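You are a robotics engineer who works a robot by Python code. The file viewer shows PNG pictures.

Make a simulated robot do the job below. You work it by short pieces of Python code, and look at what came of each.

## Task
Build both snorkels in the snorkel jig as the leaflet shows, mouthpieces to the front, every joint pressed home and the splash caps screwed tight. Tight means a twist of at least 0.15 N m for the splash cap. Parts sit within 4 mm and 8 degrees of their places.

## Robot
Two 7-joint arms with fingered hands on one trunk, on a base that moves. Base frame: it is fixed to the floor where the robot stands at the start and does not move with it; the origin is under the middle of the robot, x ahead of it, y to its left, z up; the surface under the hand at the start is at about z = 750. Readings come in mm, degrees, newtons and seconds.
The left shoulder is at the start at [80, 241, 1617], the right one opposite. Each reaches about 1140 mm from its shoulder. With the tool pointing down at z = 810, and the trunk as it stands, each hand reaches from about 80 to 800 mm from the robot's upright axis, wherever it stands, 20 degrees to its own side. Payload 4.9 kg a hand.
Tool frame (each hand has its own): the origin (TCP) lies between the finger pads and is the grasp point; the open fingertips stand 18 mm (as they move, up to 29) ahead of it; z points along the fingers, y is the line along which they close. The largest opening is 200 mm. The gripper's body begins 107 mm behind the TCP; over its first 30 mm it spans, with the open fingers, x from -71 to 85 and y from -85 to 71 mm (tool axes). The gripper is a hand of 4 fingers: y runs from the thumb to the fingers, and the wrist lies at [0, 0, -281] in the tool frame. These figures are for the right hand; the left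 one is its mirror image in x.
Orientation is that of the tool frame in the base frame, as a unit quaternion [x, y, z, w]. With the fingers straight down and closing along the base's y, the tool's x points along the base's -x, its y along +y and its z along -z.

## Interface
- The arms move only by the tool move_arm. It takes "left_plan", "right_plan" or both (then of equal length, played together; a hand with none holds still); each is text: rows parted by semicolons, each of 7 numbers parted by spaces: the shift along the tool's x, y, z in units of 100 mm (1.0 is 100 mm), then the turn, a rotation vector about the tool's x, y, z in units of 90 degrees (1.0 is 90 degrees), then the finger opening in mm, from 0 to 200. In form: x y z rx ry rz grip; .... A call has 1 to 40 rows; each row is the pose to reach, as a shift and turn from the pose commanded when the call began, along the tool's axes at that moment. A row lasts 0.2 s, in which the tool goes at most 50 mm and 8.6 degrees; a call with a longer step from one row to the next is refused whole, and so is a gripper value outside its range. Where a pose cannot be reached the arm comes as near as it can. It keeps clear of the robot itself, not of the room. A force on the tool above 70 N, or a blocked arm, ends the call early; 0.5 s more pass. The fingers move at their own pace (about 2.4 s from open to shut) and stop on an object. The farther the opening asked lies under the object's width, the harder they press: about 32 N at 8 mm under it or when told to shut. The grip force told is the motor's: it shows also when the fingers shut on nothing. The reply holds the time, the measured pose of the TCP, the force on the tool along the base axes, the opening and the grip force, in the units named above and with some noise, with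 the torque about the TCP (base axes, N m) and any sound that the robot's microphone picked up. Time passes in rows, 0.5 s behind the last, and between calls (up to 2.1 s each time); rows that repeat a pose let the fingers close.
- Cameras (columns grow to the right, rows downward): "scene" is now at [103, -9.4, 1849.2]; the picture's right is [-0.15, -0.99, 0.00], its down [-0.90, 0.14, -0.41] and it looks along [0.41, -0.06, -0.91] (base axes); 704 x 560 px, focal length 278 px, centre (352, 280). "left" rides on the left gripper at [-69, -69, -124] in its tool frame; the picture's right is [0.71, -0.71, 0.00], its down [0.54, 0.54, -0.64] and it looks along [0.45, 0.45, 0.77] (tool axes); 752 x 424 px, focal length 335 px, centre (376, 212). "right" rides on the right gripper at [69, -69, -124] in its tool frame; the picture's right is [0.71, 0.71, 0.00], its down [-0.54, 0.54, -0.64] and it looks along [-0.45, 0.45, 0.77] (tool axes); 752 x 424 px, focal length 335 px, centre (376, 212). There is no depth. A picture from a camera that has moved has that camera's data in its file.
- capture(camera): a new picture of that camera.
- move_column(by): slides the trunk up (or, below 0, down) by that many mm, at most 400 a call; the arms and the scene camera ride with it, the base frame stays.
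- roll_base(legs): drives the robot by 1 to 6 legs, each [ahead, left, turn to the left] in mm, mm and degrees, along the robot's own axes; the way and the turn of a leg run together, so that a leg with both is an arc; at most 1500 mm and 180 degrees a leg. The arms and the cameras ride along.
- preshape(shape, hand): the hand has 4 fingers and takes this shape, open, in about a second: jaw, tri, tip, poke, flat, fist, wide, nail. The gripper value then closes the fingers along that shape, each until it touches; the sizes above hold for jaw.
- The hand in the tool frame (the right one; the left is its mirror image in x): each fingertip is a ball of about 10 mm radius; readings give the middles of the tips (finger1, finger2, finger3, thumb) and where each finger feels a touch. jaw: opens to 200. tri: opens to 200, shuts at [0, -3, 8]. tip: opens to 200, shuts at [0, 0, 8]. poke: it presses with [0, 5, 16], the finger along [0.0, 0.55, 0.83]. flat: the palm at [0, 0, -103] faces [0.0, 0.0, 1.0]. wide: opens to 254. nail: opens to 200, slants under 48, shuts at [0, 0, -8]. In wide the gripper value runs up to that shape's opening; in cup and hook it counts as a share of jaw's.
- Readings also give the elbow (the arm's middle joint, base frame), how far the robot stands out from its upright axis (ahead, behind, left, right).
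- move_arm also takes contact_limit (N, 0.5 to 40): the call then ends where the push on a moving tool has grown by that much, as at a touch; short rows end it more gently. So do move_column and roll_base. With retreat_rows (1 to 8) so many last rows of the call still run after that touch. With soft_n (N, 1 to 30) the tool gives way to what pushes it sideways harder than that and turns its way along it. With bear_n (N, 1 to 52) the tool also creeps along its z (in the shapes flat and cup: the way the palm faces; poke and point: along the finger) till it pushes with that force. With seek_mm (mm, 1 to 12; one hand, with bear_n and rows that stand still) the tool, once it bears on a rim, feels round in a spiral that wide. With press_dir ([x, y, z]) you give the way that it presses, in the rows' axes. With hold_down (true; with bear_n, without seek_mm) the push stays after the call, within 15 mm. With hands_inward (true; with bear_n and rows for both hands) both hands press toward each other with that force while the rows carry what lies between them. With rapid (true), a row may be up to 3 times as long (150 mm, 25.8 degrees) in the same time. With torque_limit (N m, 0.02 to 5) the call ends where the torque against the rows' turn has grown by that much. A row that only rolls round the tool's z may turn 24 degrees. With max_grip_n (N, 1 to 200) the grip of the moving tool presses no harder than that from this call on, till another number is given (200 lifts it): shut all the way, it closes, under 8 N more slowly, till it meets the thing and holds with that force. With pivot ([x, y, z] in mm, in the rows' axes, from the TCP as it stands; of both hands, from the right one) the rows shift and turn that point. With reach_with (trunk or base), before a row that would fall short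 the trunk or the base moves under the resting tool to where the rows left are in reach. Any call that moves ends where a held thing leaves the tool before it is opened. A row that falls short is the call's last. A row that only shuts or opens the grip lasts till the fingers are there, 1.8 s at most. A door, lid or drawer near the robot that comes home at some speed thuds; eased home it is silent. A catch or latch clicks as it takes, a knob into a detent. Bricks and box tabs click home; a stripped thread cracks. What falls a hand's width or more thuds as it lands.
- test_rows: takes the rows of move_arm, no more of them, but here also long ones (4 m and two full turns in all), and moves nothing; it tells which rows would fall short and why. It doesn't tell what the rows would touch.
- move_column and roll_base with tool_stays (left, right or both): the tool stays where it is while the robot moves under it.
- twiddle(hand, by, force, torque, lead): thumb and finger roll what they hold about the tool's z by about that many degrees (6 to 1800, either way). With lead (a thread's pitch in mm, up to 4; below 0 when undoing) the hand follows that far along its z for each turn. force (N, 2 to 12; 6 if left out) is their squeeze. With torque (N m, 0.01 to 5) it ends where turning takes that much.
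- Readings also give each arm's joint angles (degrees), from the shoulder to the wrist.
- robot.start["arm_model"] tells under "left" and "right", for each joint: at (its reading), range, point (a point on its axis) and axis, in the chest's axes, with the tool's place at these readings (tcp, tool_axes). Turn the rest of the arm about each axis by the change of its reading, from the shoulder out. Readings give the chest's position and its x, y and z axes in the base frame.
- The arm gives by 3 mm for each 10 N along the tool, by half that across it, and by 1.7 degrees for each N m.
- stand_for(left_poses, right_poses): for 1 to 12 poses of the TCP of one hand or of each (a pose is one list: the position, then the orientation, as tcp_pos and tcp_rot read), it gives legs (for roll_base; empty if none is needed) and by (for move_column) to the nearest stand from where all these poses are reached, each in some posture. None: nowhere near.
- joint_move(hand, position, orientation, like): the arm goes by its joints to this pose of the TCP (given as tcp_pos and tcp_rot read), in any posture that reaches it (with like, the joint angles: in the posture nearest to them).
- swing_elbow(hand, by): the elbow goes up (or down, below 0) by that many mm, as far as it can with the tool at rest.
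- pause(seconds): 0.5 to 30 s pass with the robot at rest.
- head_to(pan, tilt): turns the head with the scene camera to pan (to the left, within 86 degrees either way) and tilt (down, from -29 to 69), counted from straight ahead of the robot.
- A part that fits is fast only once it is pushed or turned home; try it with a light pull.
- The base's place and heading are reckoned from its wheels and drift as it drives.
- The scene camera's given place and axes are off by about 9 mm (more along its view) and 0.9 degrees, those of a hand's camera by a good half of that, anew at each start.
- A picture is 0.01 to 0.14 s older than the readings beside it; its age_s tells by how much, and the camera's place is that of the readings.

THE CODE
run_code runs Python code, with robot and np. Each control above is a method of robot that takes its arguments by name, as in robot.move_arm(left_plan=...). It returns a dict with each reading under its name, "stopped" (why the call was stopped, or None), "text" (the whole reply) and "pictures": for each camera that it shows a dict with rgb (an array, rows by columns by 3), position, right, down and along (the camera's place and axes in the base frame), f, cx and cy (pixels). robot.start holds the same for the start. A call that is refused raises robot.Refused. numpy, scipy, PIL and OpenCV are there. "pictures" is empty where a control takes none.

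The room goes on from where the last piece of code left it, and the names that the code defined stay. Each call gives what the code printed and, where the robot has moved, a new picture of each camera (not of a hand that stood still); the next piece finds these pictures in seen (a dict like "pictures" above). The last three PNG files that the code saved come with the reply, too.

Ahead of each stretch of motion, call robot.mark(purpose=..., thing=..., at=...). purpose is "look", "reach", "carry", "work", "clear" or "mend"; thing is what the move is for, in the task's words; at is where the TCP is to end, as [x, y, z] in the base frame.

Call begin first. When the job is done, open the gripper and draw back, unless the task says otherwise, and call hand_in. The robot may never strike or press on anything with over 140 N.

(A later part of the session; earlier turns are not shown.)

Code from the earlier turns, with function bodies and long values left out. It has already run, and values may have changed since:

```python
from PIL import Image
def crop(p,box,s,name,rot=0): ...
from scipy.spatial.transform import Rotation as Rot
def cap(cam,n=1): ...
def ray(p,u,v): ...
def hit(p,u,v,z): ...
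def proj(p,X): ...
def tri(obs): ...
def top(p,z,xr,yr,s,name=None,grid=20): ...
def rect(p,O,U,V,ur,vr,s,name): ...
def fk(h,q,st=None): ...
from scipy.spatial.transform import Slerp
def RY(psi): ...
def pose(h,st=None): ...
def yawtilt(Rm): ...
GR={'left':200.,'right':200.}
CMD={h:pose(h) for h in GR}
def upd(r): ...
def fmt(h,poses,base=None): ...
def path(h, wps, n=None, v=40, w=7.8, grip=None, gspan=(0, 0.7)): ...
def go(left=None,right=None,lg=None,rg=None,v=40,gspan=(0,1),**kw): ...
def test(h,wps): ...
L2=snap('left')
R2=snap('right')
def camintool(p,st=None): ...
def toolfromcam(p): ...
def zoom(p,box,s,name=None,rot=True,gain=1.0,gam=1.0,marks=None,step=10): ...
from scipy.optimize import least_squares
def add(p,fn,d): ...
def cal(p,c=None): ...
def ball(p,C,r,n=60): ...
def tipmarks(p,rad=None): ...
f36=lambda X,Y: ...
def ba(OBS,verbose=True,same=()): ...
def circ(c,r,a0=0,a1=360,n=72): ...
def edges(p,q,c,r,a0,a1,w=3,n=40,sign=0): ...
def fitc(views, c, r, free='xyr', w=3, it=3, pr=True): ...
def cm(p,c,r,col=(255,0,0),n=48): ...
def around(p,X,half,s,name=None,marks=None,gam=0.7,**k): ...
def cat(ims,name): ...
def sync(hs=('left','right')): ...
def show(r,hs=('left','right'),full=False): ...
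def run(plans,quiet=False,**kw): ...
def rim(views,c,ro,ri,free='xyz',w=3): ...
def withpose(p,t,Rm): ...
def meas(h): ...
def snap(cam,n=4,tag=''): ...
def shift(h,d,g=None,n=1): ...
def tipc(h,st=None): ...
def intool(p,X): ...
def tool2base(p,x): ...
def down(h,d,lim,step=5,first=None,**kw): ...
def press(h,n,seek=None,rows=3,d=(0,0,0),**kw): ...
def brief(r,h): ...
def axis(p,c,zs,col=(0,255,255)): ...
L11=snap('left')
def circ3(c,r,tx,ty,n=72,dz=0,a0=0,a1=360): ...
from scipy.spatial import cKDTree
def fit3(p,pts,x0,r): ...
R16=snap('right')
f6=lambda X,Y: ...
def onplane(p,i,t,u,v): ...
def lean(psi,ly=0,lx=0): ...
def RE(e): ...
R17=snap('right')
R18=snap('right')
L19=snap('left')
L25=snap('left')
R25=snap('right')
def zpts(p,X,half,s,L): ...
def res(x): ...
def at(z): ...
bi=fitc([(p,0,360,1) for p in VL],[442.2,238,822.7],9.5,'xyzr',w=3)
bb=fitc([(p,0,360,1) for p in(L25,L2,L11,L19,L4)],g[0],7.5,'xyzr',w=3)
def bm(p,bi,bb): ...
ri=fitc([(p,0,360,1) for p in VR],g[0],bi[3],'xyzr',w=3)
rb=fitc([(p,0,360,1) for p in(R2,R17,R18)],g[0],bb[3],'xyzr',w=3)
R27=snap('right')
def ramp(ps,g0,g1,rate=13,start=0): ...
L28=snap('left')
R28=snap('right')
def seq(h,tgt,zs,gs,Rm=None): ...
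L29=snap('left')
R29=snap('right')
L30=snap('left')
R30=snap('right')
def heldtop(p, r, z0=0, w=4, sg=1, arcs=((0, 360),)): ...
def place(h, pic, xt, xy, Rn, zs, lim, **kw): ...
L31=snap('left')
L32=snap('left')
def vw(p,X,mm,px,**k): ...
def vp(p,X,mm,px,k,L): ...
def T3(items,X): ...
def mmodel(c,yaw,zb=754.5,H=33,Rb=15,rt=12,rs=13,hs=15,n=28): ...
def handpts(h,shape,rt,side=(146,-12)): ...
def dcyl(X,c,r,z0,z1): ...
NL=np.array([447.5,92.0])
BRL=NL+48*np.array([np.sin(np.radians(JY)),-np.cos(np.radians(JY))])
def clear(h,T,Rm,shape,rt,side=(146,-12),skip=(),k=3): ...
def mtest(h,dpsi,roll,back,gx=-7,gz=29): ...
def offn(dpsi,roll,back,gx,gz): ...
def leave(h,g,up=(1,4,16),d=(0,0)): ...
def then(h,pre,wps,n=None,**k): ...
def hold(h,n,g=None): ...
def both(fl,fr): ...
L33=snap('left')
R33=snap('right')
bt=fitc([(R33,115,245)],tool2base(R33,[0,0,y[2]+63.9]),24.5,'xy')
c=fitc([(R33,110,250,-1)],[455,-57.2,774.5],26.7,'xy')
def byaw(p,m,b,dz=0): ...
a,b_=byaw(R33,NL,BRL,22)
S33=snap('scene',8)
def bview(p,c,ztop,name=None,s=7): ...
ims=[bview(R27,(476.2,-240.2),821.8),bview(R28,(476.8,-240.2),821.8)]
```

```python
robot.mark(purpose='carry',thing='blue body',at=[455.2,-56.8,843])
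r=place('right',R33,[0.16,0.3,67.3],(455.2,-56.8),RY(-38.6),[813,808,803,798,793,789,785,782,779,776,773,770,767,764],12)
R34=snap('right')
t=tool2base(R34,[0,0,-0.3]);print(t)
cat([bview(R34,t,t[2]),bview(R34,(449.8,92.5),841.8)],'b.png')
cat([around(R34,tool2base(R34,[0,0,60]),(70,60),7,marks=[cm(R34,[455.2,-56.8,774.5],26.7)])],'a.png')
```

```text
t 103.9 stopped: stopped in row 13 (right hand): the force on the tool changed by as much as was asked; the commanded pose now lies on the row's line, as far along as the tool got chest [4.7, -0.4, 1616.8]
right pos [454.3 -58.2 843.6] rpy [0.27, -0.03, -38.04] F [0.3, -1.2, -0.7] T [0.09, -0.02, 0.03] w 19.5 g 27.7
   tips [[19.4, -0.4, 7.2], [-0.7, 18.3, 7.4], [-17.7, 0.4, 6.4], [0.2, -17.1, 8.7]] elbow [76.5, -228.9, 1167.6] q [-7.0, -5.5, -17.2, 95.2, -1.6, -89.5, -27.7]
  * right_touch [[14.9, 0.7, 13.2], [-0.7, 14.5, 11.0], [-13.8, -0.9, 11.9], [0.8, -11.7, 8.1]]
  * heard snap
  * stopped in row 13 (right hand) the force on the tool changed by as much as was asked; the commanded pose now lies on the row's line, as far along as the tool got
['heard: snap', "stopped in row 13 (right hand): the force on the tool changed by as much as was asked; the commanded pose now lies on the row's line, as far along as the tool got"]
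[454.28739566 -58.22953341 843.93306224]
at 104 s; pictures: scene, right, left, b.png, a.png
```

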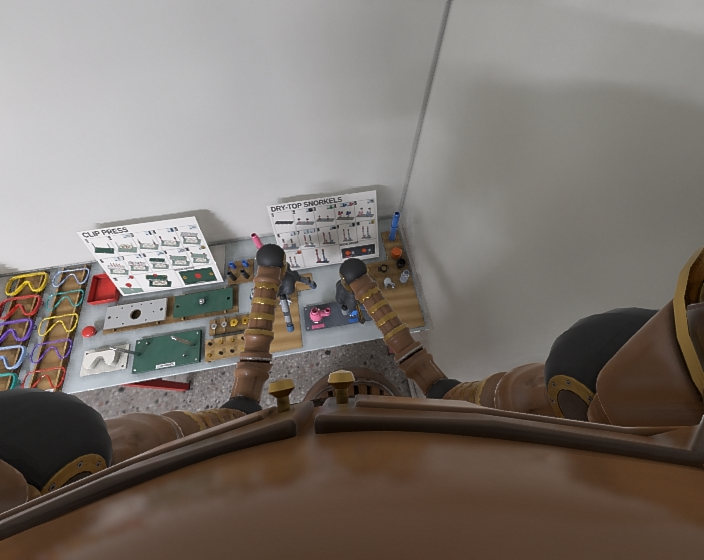

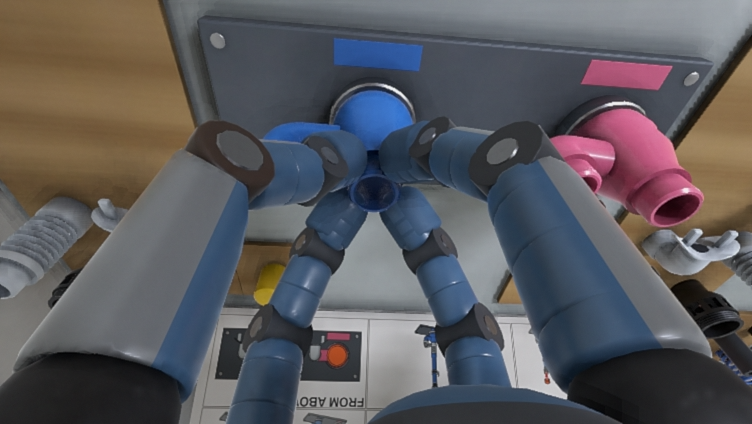

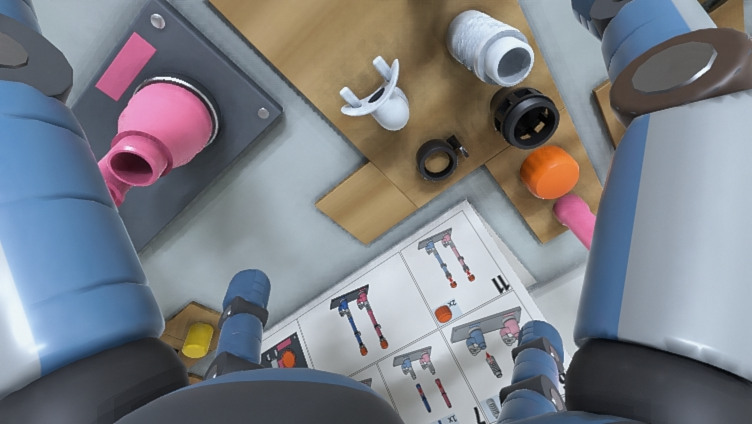

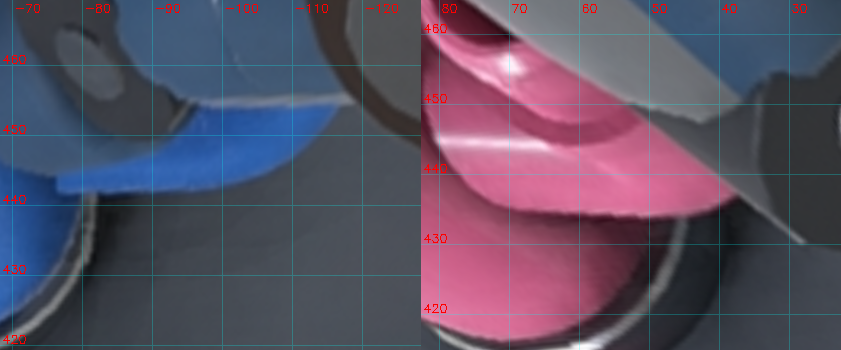

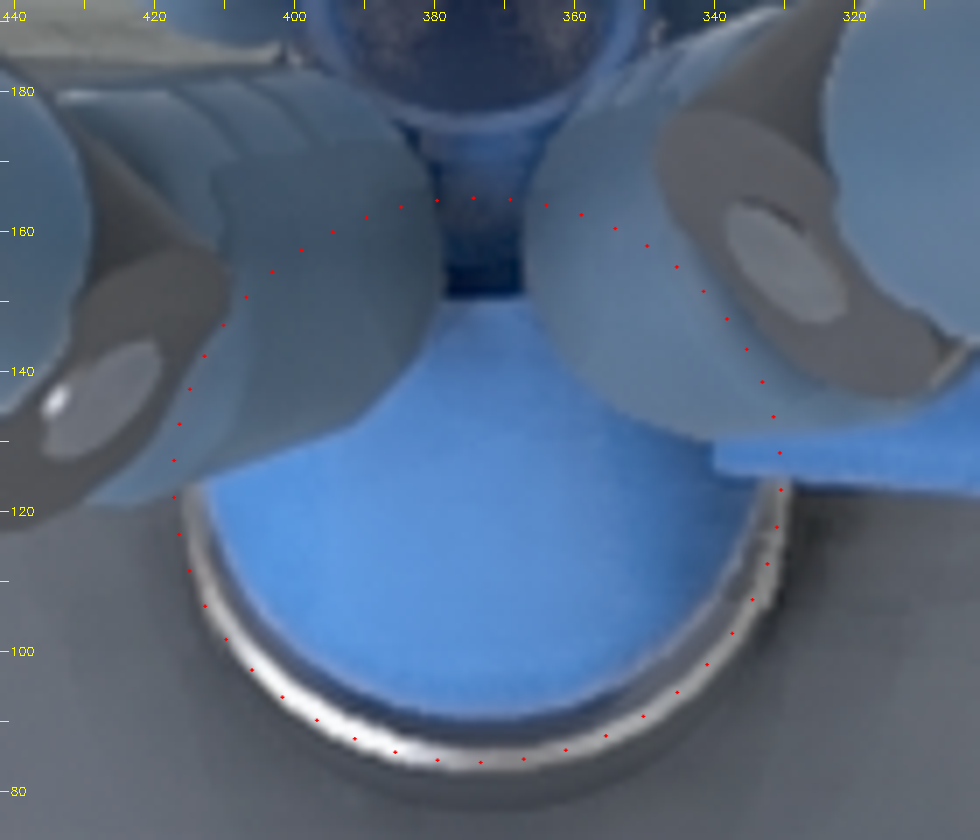

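```python
robot.mark(purpose='work',thing='blue body',at=[454.5,-58.2,843.6])
p,Rm=CMD['right']
ps=[(p+[0,-0.2,0],Rot.from_euler('z',a,degrees=True).as_matrix()@Rm,GR['right']) for a in(1,2,3,4,4,4)]
r=run({'right':ps},torque_limit=0.3);brief(r,'right')
R35=snap('right')
t=tool2base(R35,[0,0,-0.3]);t0=tool2base(R34,[0,0,-0.3])
cat([bview(R34,t0,t0[2],s=11),bview(R35,t,t[2],s=11)],'b.png')
```

```text
right err [ 0.3 -0.  -0.2]
t 105.2 stopped: None chest [4.8, 0.1, 1617.0]
right pos [454.6 -58.5 843.4] rpy [-0.01, 0.11, -34.46] F [0.3, -1.8, -1.7] T [0.03, -0.17, -0.15] w 19.5 g 28.1
   tips [[17.6, -0.1, 7.2], [-1.5, 19.0, 6.9], [-18.8, -1.2, 7.7], [0.2, -17.1, 8.7]] elbow [74.6, -229.8, 1166.6] q [-7.3, -5.4, -17.0, 95.0, -1.5, -89.8, -31.3]
  * left_mean force [0.33, 0.22, 0.52]
  * right_mean force [0.6, -0.19, -1.73]
  * right_touch [[13.5, 0.8, 10.1], [-1.1, 13.9, 11.3], [-13.9, -0.6, 11.5], [0.4, -12.2, 8.2]]
[]
at 105 s; pictures: scene, right, b.png
```

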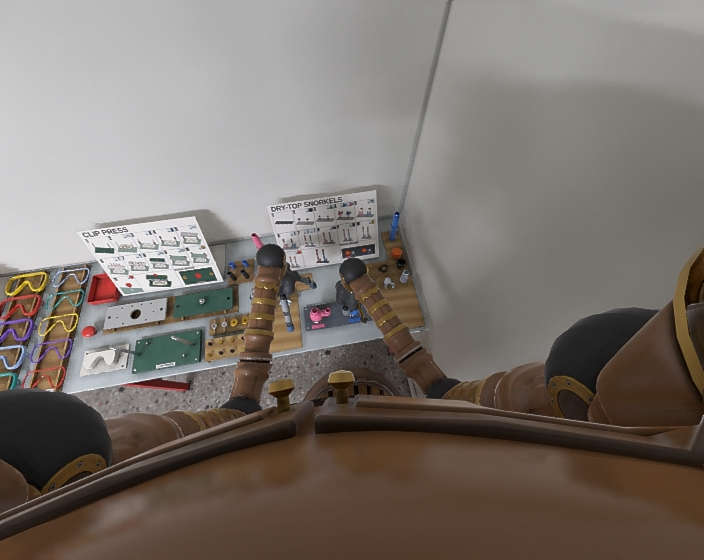

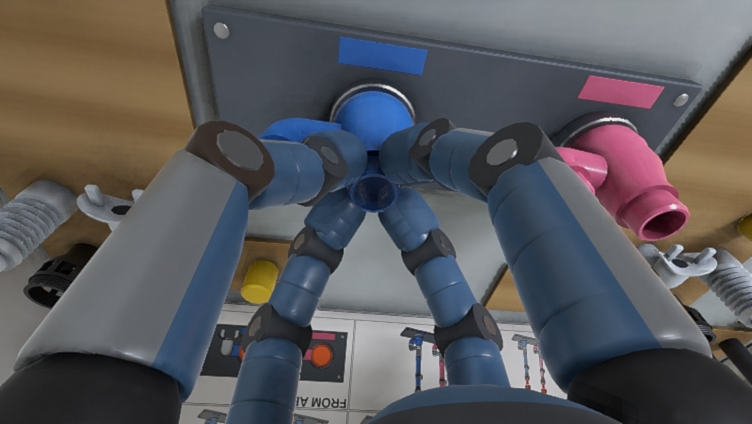

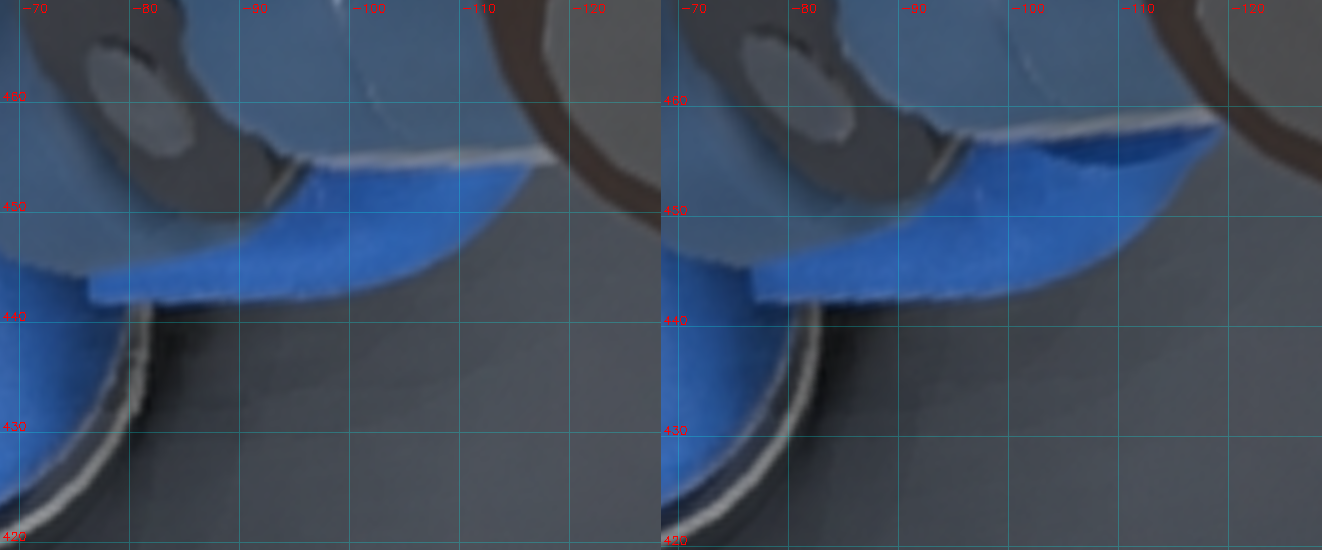

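```python
sync()
robot.mark(purpose='mend',thing='pink body',at=[447.5,92,868])
p,Rm=CMD['right'];Rb=RY(-38)
pre=[(p,Rb,12),(p,Rb,46),(p+[0,0,2],Rb,46),(p+[0,0,18],Rb,46)]
fr=lambda n:then('right',pre,[((454,-40,880),-39),((448,70,884),-42),((448,92,868),-42.5)],n,v=30)
n=max(13,fr('?'));pr=fr(n)
pl=ramp(path('left',[((522,270,900),lean(-178,-6,-4)),((524,300,900),lean(-182,-8,-5))],n),195,36,13)
print(robot.test_rows(left_plan=fmt('left',pl),right_plan=fmt('right',pr))['text'])
r=run({'left':pl,'right':pr})
R36=snap('right');L36=snap('left')
a=fitc([(R36,110,250,1)],[448,92,843],9.6,'xy',w=4);print(intool(R36,a))
```

```text
every row is in reach
left fingertips at the last pose, as now bent (base frame): [[377.0, 303.0, 902.0], [522.0, 192.0, 877.0], [668.0, 293.0, 925.0], [527.0, 410.0, 908.0]]
right fingertips at the last pose, as now bent (base frame): [[434.0, 104.0, 861.0], [461.0, 105.0, 861.0], [460.0, 79.0, 861.0], [436.0, 79.0, 860.0]]
left err [-0.8  0.2 -0.6]
right err [-0.6  1.5  0.3]
t 108.4 stopped: None chest [3.9, 1.2, 1616.6]
left pos [523.2 300.2 899.4] rpy [-8.06, 4.5, 178.22] F [0.5, -0.1, 0.4] T [0.0, 0.04, -0.01] w 39.6 g 11.7
   tips [[-145.7, 0.1, -11.6], [-0.5, 21.7, 4.8], [143.0, 0.0, -10.1], [0.3, -27.0, 6.5]] elbow [83.7, 246.8, 1166.7] q [-9.4, -4.9, 11.2, 102.0, -6.9, -92.1, -93.6]
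right pos [447.4  93.5 868.3] rpy [-0.29, -0.17, -42.64] F [-1.3, -0.2, 1.2] T [0.02, 0.03, 0.02] w 45.3 g 0.1
   tips [[32.1, -0.4, 7.2], [0.7, 31.8, 7.8], [-33.5, 0.4, 8.3], [-0.3, -32.1, 8.3]] elbow [151.3, -196.4, 1171.2] q [-17.6, 5.6, -27.6, 87.2, 2.3, -92.3, -2.3]
circle [448.63  92.71 843.     9.6 ] n 36 med 0.19
[-1.36  0.43 25.34]
at 108 s; pictures: scene, right, left
```

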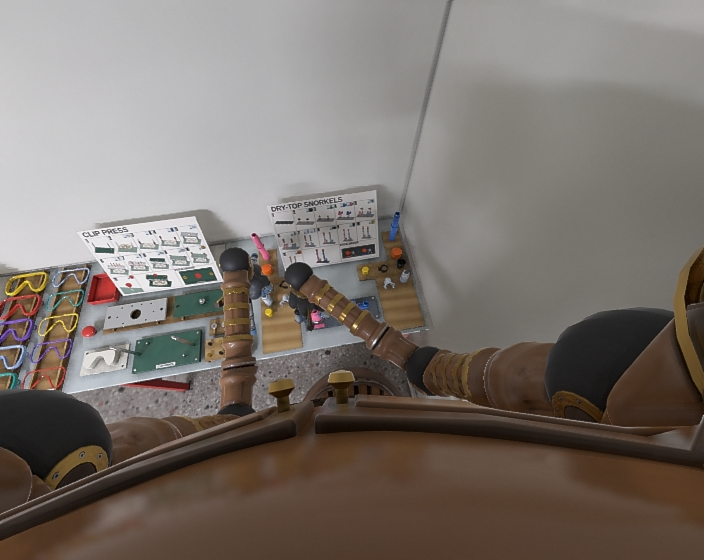

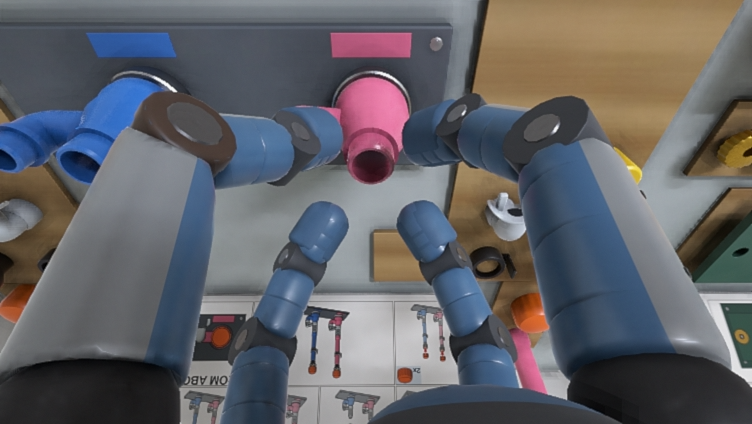

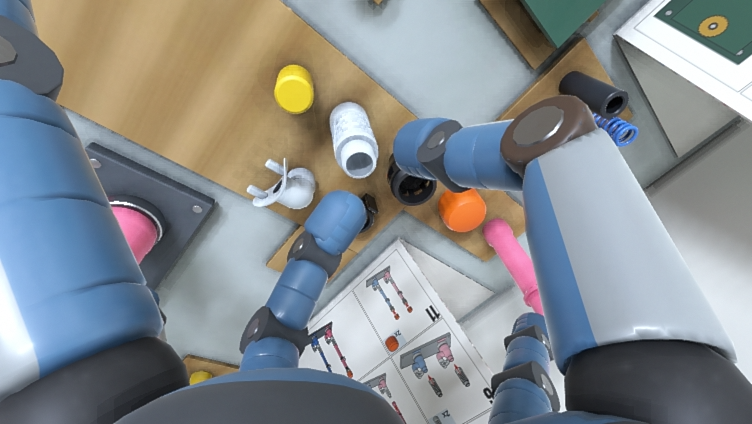

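```python
sync(['right'])
robot.mark(purpose='mend',thing='pink body',at=[448,92.7,845])
r=run({'right':seq('right',(448,92.7),[862,853,847,845,845,845,845],[46,46,46,46,10,10,10],RY(-46))},max_grip_n=34)
R37=snap('right')
p,Rm=CMD['right']
ps=[(p,Rot.from_euler('z',a,degrees=True).as_matrix()@Rm,GR['right']) for a in np.arange(1.5,13.6,1.5)]
r=run({'right':ps},torque_limit=0.4);brief(r,'right')
R38=snap('right')
t=tool2base(R38,[0,0,1.5]);t0=tool2base(R37,[0,0,1.5])
cat([bview(R37,t0,t0[2],s=11),bview(R38,t,t[2],s=11)],'b.png')
```

```text
right err [-0.8 -0.  -1.5]
t 111.0 stopped: None chest [3.8, 0.9, 1616.5]
right pos [447.2  92.7 843.5] rpy [0.31, 0.07, -45.82] F [-1.3, -2.0, -0.3] T [0.09, -0.2, 0.13] w 18.1 g 32.4
   tips [[19.1, -0.1, 8.3], [1.6, 18.3, 8.7], [-18.3, 0.7, 8.2], [0.0, -18.4, 8.3]] elbow [150.9, -200.6, 1174.0] q [-17.7, 5.6, -27.2, 83.9, 2.5, -88.5, 0.6]
  * left_mean force [0.01, 0.12, -0.13]
  * right_mean force [-0.99, -1.71, 0.06]
  * right_touch [[13.9, 2.0, 10.1], [-0.9, 16.5, 16.6], [-14.2, -0.6, 12.0], [1.0, -11.7, 7.6]]
t 113.3 stopped: stopped in row 9 (right hand): the torque grew by the amount asked; the commanded pose is now the measured one chest [3.8, 1.2, 1616.6]
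right pos [446.8  92.7 843.8] rpy [0.77, -0.78, -35.01] F [-2.2, 0.3, -0.1] T [0.09, -0.25, -0.41] w 18.0 g 32.0
   tips [[17.0, 2.0, 7.2], [-2.7, 18.2, 7.6], [-18.8, -1.9, 8.3], [0.0, -18.4, 8.3]] elbow [147.4, -198.7, 1172.5] q [-17.2, 5.1, -28.0, 84.5, 1.7, -88.0, -9.9]
  * right_touch [[12.9, 0.8, 11.6], [0.9, 14.9, 16.8], [-14.8, -0.2, 14.0], [0.3, -11.5, 7.8]]
  * stopped in row 9 (right hand) the torque grew by the amount asked; the commanded pose is now the measured one
['stopped in row 9 (right hand): the torque grew by the amount asked; the commanded pose is now the measured one']
at 113 s; pictures: scene, right, left, b.png
```

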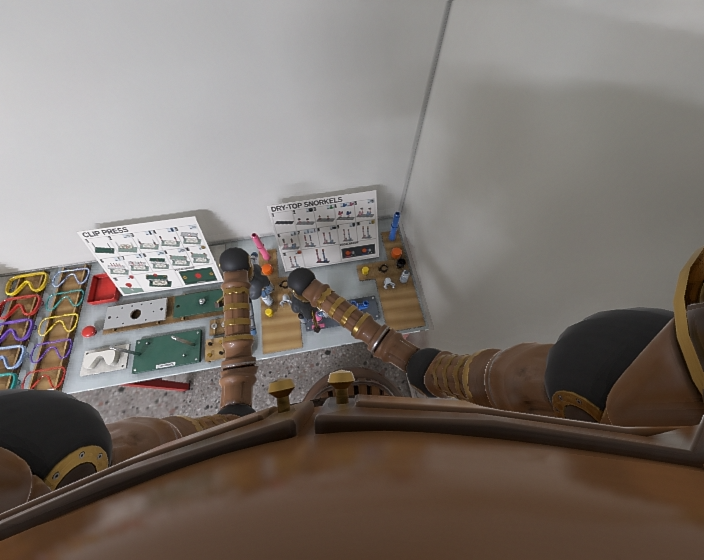

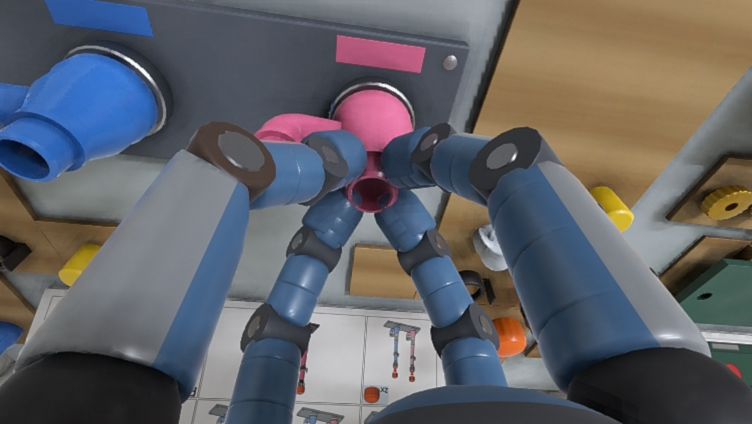

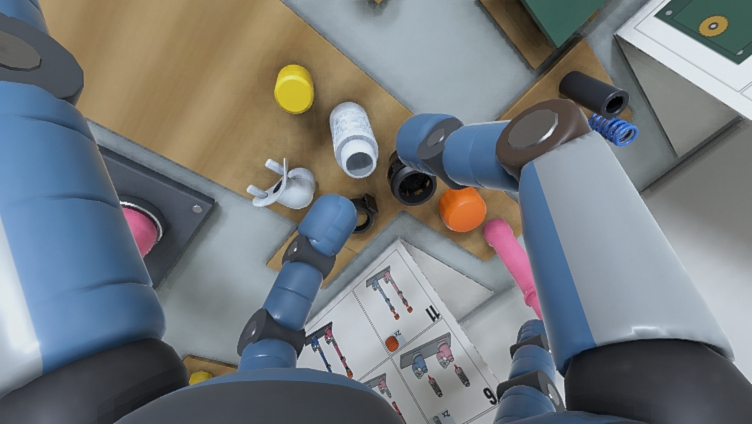

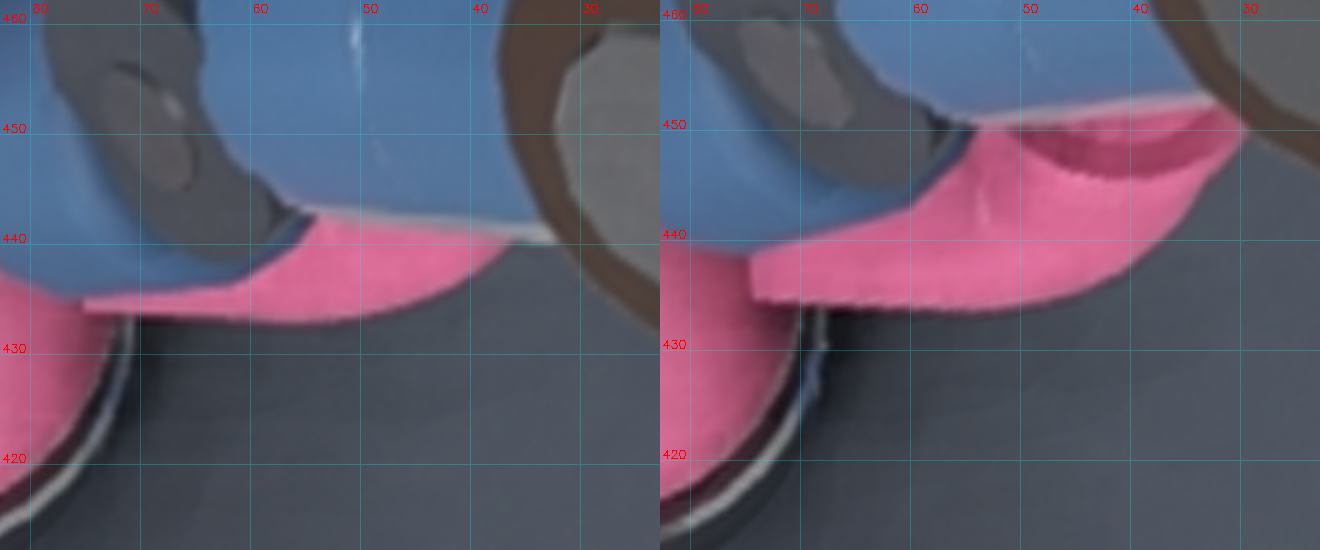

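```python
robot.mark(purpose='mend',thing='pink body',at=[447.3,92.7,850])
p,Rm=CMD['right'];p=np.array([447.2,92.6,p[2]])
ps=[(p,RY(-40),10),(p,RY(-43),10)]+[(p+[0,0,z],RY(-43),10) for z in np.arange(1.5,15.1,1.5)]
r=run({'right':ps},contact_limit=30);brief(r,'right')
R39=snap('right')
cat([around(q_,tool2base(q_,[0,0,45]),(70,70),4.5) for q_ in(R37,R39)],'a.png')
```

```text
right err [ 0.6 -0.1 -0.6]
t 116.0 stopped: None chest [4.2, 1.3, 1616.6]
right pos [447.8  92.5 858.3] rpy [-0.36, 0.49, -42.29] F [0.2, 0.9, -1.6] T [0.01, 0.02, -0.04] w 18.0 g 31.8
   tips [[19.0, -3.0, 7.5], [4.3, 18.4, 8.1], [-16.3, 3.1, 7.3], [0.0, -18.4, 8.3]] elbow [152.7, -197.8, 1177.2] q [-17.5, 5.8, -27.2, 85.7, 3.1, -91.1, -3.1]
  * right_touch [[14.7, -1.3, 12.0], [2.7, 14.4, 12.6], [-12.9, 1.5, 13.4], [-0.4, -12.5, 8.4]]
  * heard pop
['heard: pop']
at 116 s; pictures: scene, right, a.png
```

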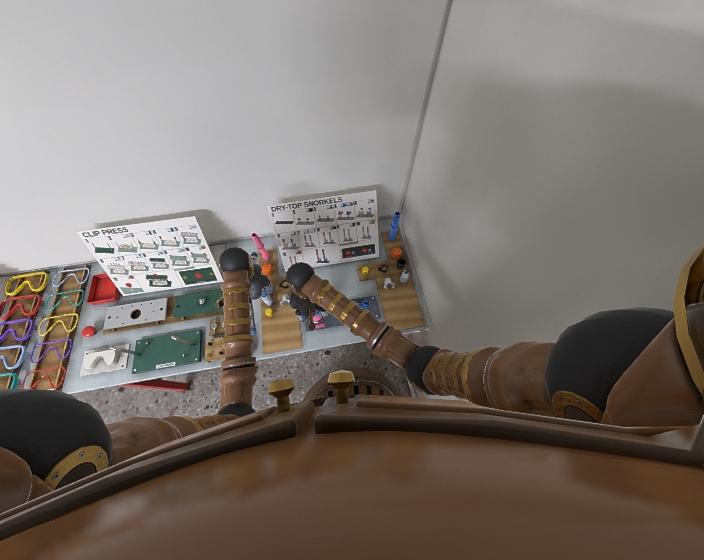

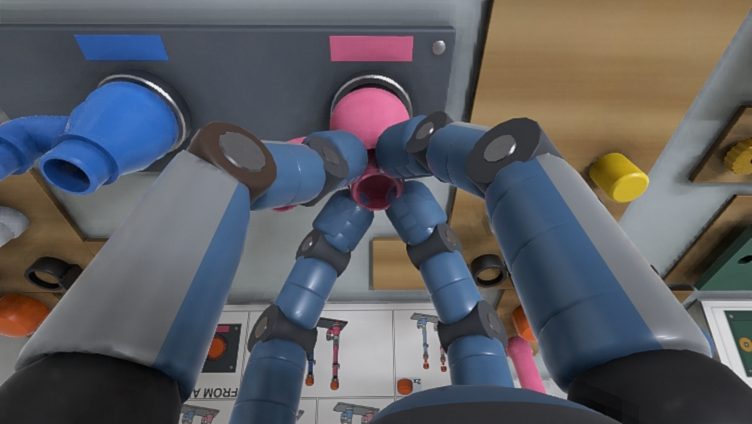

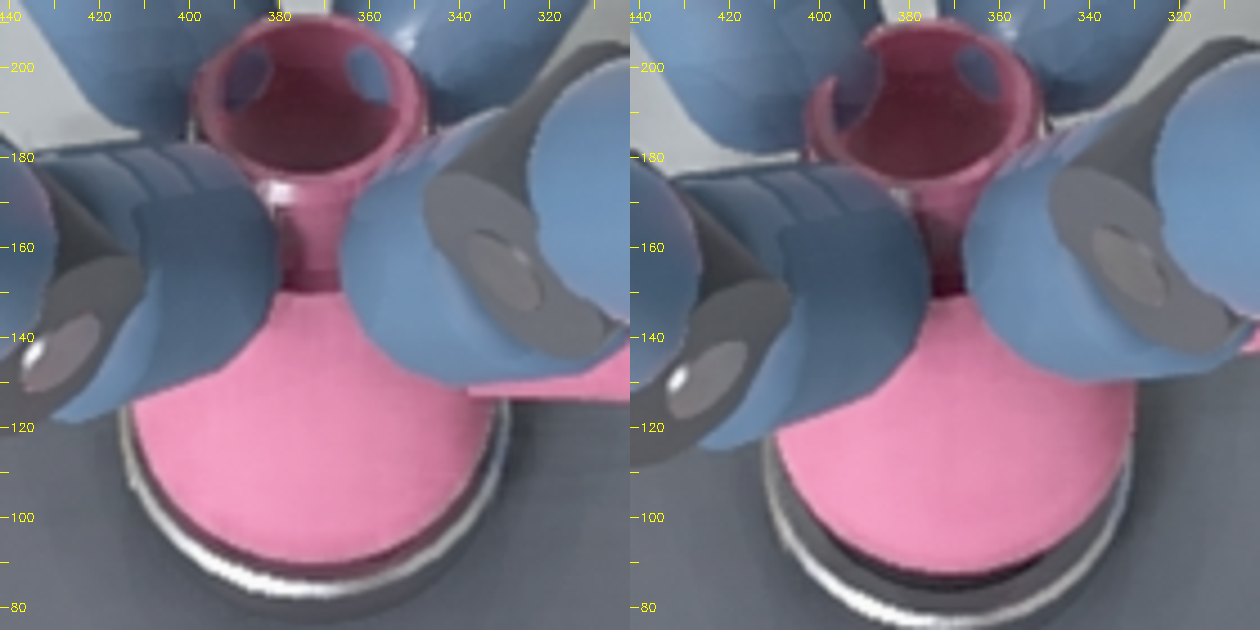

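```python
L39=snap('left',6);S39=snap('scene',6)
zoom(R39,(250,60,430,230),6,'a.png',gam=0.5)
zoom(L39,(90,130,230,290),6,'b.png',gam=0.5,rot=False)
zoom(S39,(295,290,385,335),12,'c.png',rot=False);
```

```text
at 116 s; pictures: a.png, b.png, c.png
```

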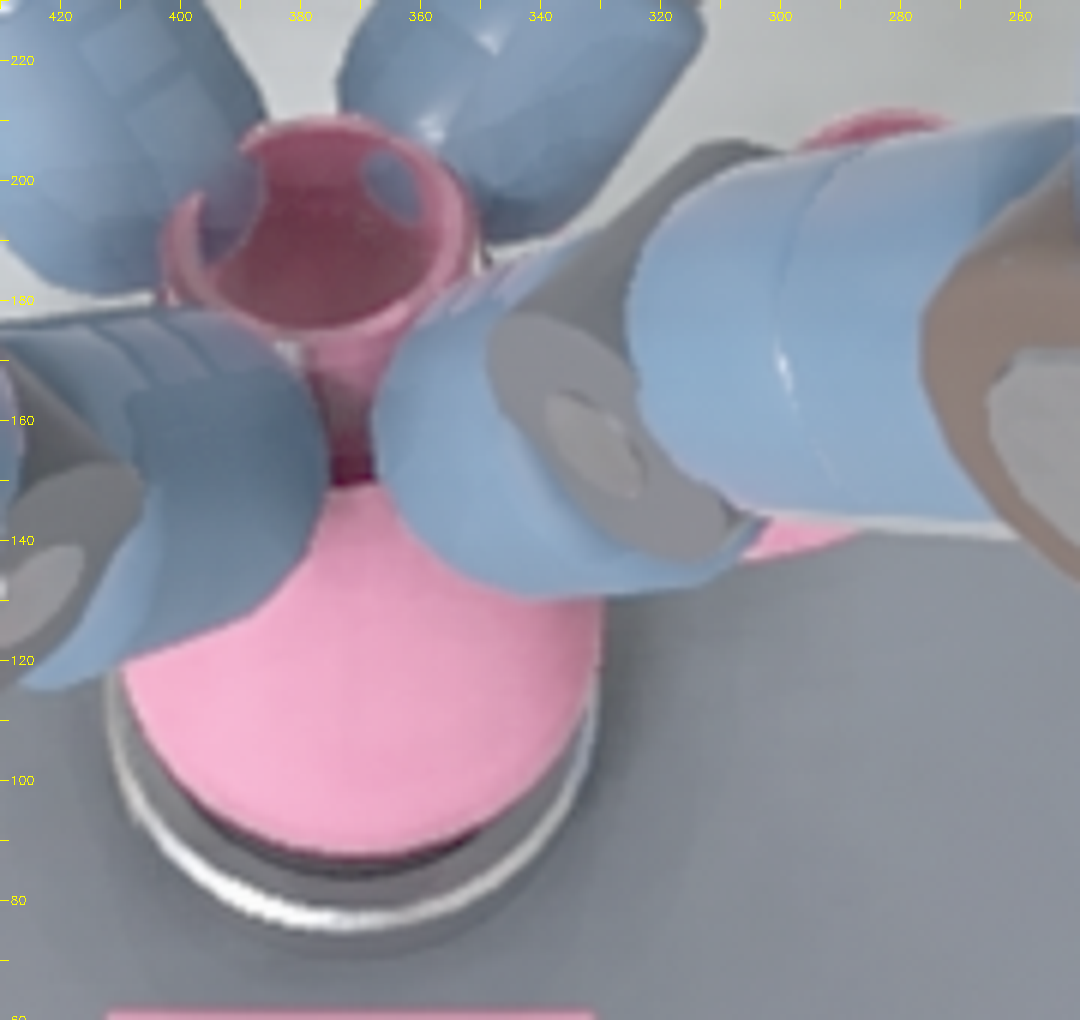

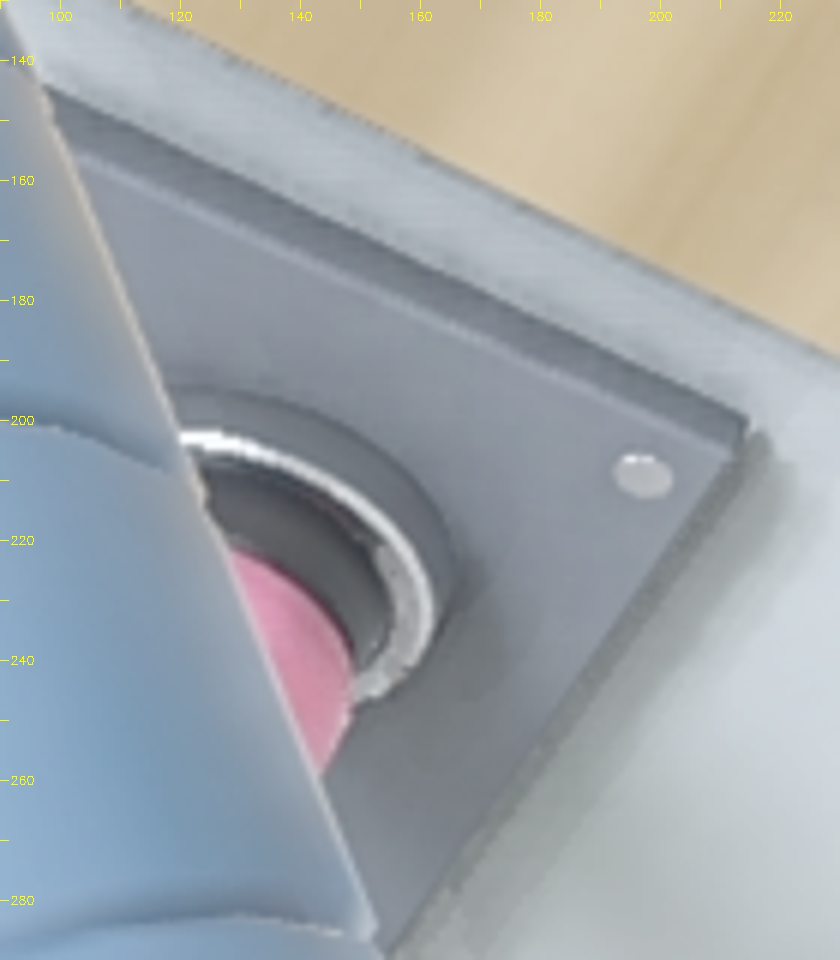

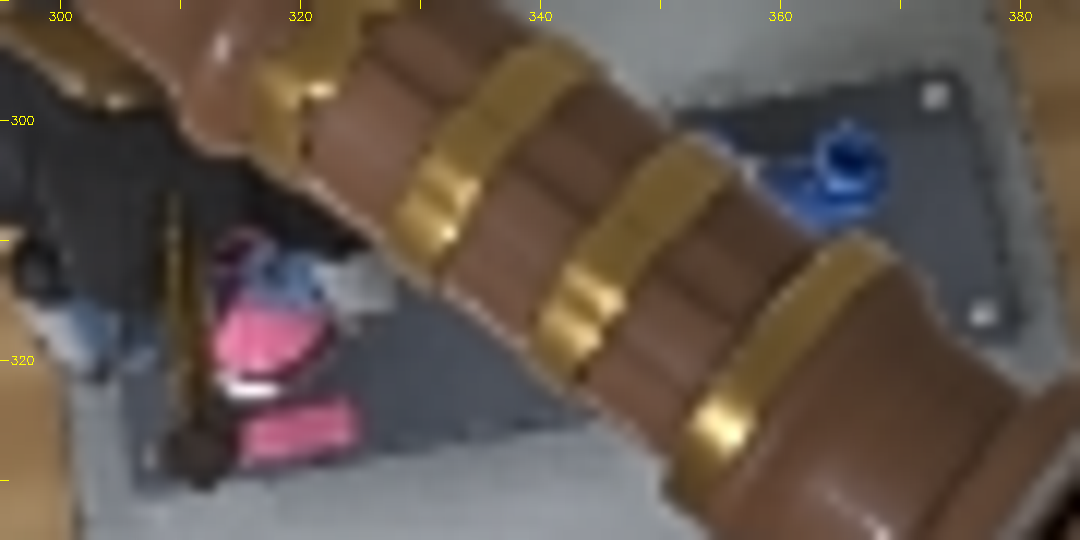

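```python
def zp(box,s,L,rot=True):
    x0,y0,x1,y1=box;return np.array([((x1-a/s,y1-b/s) if rot else (x0+a/s,y0+b/s)) for a,b in L])
def linedist(q,uv,C):
    out=[]
    for u,v in uv:
        d=ray(q,u,v);w=C-q['position'];out.append(np.sqrt(np.maximum(0,(w*w).sum(1)-(w@d)**2)).min())
    return np.array(out)
def branchline(zb=-40,Rb=13):
    a=np.linspace(0,np.pi/2,60)
    return np.vstack([np.c_[np.zeros(60),np.linspace(-15,-48+Rb,60),np.full(60,zb)],np.c_[0*a,-48+Rb-Rb*np.sin(a),zb+Rb-Rb*np.cos(a)]])
# calibrate the branch on the tray picture and the seated one
def sil(p,c,ztop,s,L):
    zb=ztop-40;q=cal(p);return np.array([proj(q,[c[0]+15-b/s,c[1]-10-a/s,zb]) for a,b in L])
s25=sil(L25,(442.1,237.7),821.8,7,[(80,185),(150,181),(220,178),(270,170),(310,148),(80,12),(150,10)])
t=tool2base(R38,[0,0,1.5]);s38=sil(R38,t,t[2],11,[(110,302),(200,307),(300,310),(400,301),(470,268),(530,200)])
def res(x):
    B=branchline(x[0],x[1]);o=[]
    for p,uv,c,y in((L25,s25,(442.1,237.7,821.8),3.1),(R38,s38,(447.8,92.5,843),x[3])):
        o.append(linedist(cal(p),uv,B@Rot.from_euler('z',y,degrees=True).as_matrix().T+c)-x[2])
    return np.concatenate(o)
s=least_squares(res,[-40,13,11.5,-2.5]);print(np.round(s.x,2),np.round(s.fun,2));BP=s.x
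bx=(250,60,430,230)
ptop=zp(bx,6,[(205,275),(250,317),(310,330),(370,315),(420,275),(437,215),(420,165),(370,128),(320,121)])
pbot=zp(bx,6,[(128,680),(160,757),(220,820),(300,853),(360,857),(440,847),(520,800),(580,718),(603,630)])
pbt=zp(bx,6,[(810,143),(850,118),(890,111),(935,117)])
psil=zp(bx,6,[(748,561),(800,553),(850,537)])
lbot=zp((90,130,230,290),6,[(240,549),(290,578),(330,622),(352,670)],False)
def bodyres(x,p=R39,pl=L39):
    Rm=Rot.from_euler('xyz',x[3:],degrees=True).as_matrix();q=cal(p)
    W=lambda A:A@Rm.T+x[:3]
    def cd(q,uv,c,r): return cKDTree(proj(q,W(circ(c,r,n=3000)))).query(uv)[0]
    g=intool(p,W(np.array([[0,0,-7.5]]))[0])
    return np.r_[cd(q,ptop,[0,0,0],9.6)/0.5,cd(q,pbot,[0,0,-63.8],24.5)/0.3,cd(q,pbt,[0,-48,-8.3],9.6)/0.7,(linedist(q,psil,W(branchline(BP[0],BP[1])))-BP[2])/0.3,cd(cal(pl),lbot,[0,0,-63.8],24.5)/1.5,(g[:2]-[1.6,0.4])/0.7]
s=least_squares(bodyres,[*tool2base(R39,[1,1,1]),-3,0,12],jac='3-point',x_scale=1,diff_step=None);x=s.x;print(np.round(x,2),np.round(s.fun,1))
Rb=Rot.from_euler('xyz',x[3:],degrees=True).as_matrix();W=lambda A:A@Rb.T+x[:3]
print('bottom',W(np.array([[0,0,-67.]])))
MM=np.vstack([circ([0,0,0],9.6),circ([0,0,-63.8],24.5),circ([0,-48,-8.3],9.6)])
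zoom(R39,bx,6,'a.png',gam=0.5,marks=[(proj(cal(R39),W(MM)),(255,0,0),1.3)])
zoom(L39,(90,130,230,290),5,'b.png',gam=0.5,rot=False,marks=[(proj(cal(L39),W(MM)),(255,0,0),1.3),cm(L39,[447.8,92.5,774.5],26.7,(0,255,0))]);
c=fitc([(R39,110,250,-1)],[447.8,92.5,774.5],26.7,'xy')
```

```text
[-41.66   7.28  11.43  -0.84] [-0.14 -0.17 -0.04  0.28 -0.01  0.26  0.03 -0.13  0.18  0.31  0.22 -0.07
 -0.73]
[448.76  94.96 855.61  -2.81   2.77  11.24] [ 0.2  1.3  1.5  0.4  0.5  1.   1.2  3.2  3.3  2.4  1.4  1.2  1.4  0.2
  2.   0.2  2.2  0.7  1.8  1.1  0.6  0.3 -0.9 -0.7 -1.6  1.8  1.8  1.3
  0.9 -1.2  2.3]
bottom [[446.22883361  91.11181901 788.76957905]]
circle [447.51  92.39 774.5   26.7 ] n 40 med 0.1
at 116 s; pictures: a.png, b.png
```

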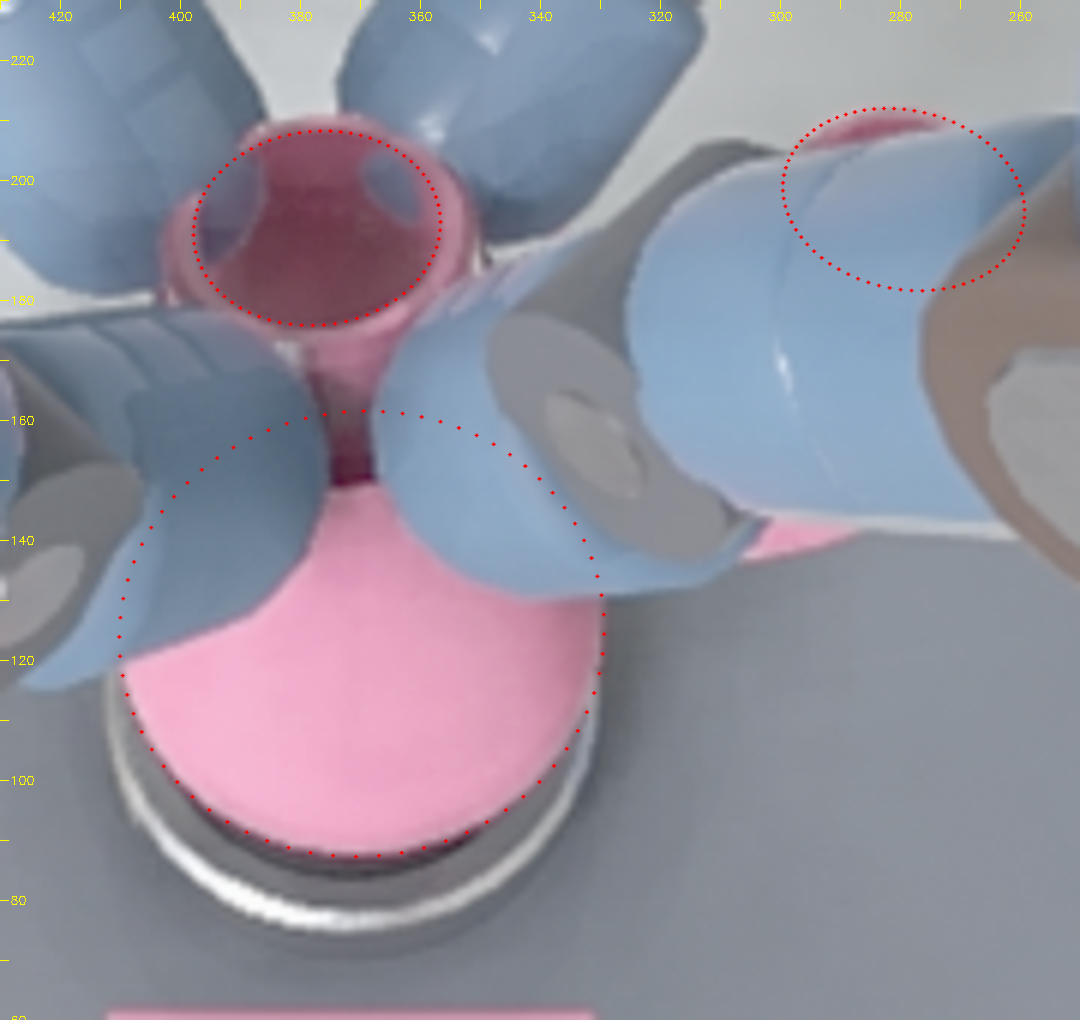

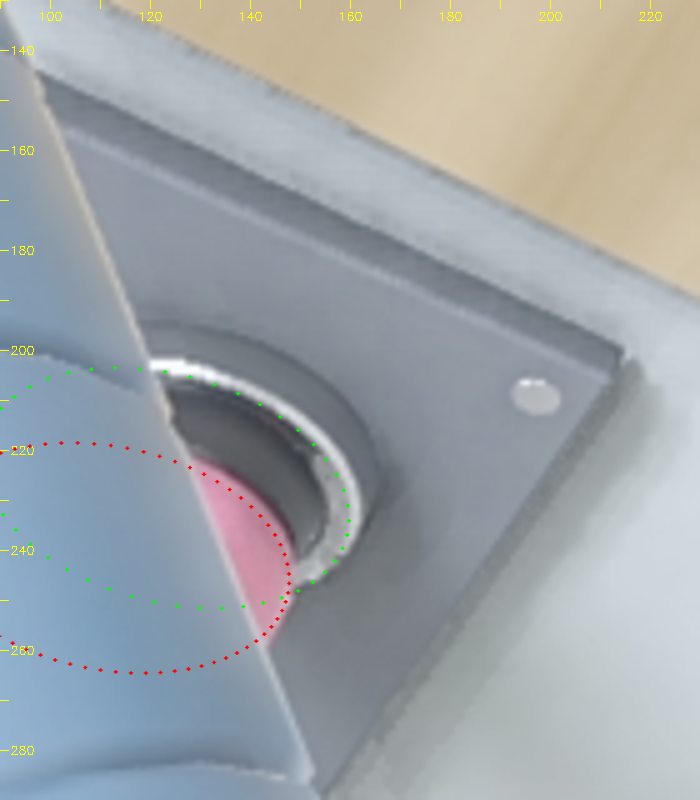

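```python
T0,R0t=toolfromcam(R39);CMD['right']=(T0,R0t)
Rbt=R0t.T@Rb;xbt=R0t.T@(W(np.array([[0,0,-67.]]))[0]-T0)
Rn=Rot.from_euler('z',2.5,degrees=True).as_matrix()@Rbt.T;print(yawtilt(Rn),xbt)
sl=Slerp([0,1],Rot.from_matrix([R0t,Rn]));b0=T0+R0t@xbt;b1=np.array([447.6,92.4,789.5])
ps=[(b0+(b1-b0)*f-sl(f).as_matrix()@xbt,sl(f).as_matrix(),10) for f in(0.35,0.7,0.92,1)]
r=run({'right':ps},contact_limit=8)
R40=snap('right');L40=snap('left')
T1,R1t=toolfromcam(R40);Rb1=R1t@Rbt;top1=T1+R1t@xbt+Rb1@[0,0,67];W1=lambda A:A@Rb1.T+top1
c=fitc([(R40,110,250,-1)],[447.8,92.5,774.5],26.7,'xy');print(W1(np.array([[0,0,-67.]])),Rot.from_matrix(Rb1).as_euler('xyz',degrees=True))
zoom(R40,bx,6,'a.png',gam=0.5,marks=[(proj(cal(R40),W1(MM)),(255,0,0),1.3)])
zoom(L40,(90,130,230,290),5,'b.png',gam=0.5,rot=False,marks=[(proj(cal(L40),W1(MM)),(255,0,0),1.3),cm(L40,[447.8,92.5,774.5],26.7,(0,255,0))]);
```

```text
[  3.54   1.1  -51.05] [-0.37017965 -1.68767316 69.53197673]
right err [-0.7  0.4  0.5]
t 117.2 stopped: None chest [4.0, 1.2, 1616.6]
right pos [445.5  90.4 859.5] rpy [3.24, 0.81, -51.07] F [-0.4, -0.7, 0.0] T [0.0, -0.01, -0.03] w 18.1 g 31.2
   tips [[17.9, 1.8, 6.6], [-2.0, 18.7, 8.1], [-18.2, -0.9, 7.9], [0.0, -18.4, 8.3]] elbow [131.6, -207.3, 1171.8] q [-16.9, 2.8, -26.1, 89.0, 1.8, -88.0, 4.2]
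  * right_touch [[12.3, 1.1, 11.6], [-2.7, 14.4, 12.9], [-13.5, -1.0, 10.9], [0.0, -12.0, 8.3]]
circle [447.14  92.81 774.5   26.7 ] n 40 med 0.11
[[446.87973677  92.24854673 789.95408122]] [-0.41540357  0.06129397  2.48290203]
at 117 s; pictures: scene, right, a.png, b.png
```

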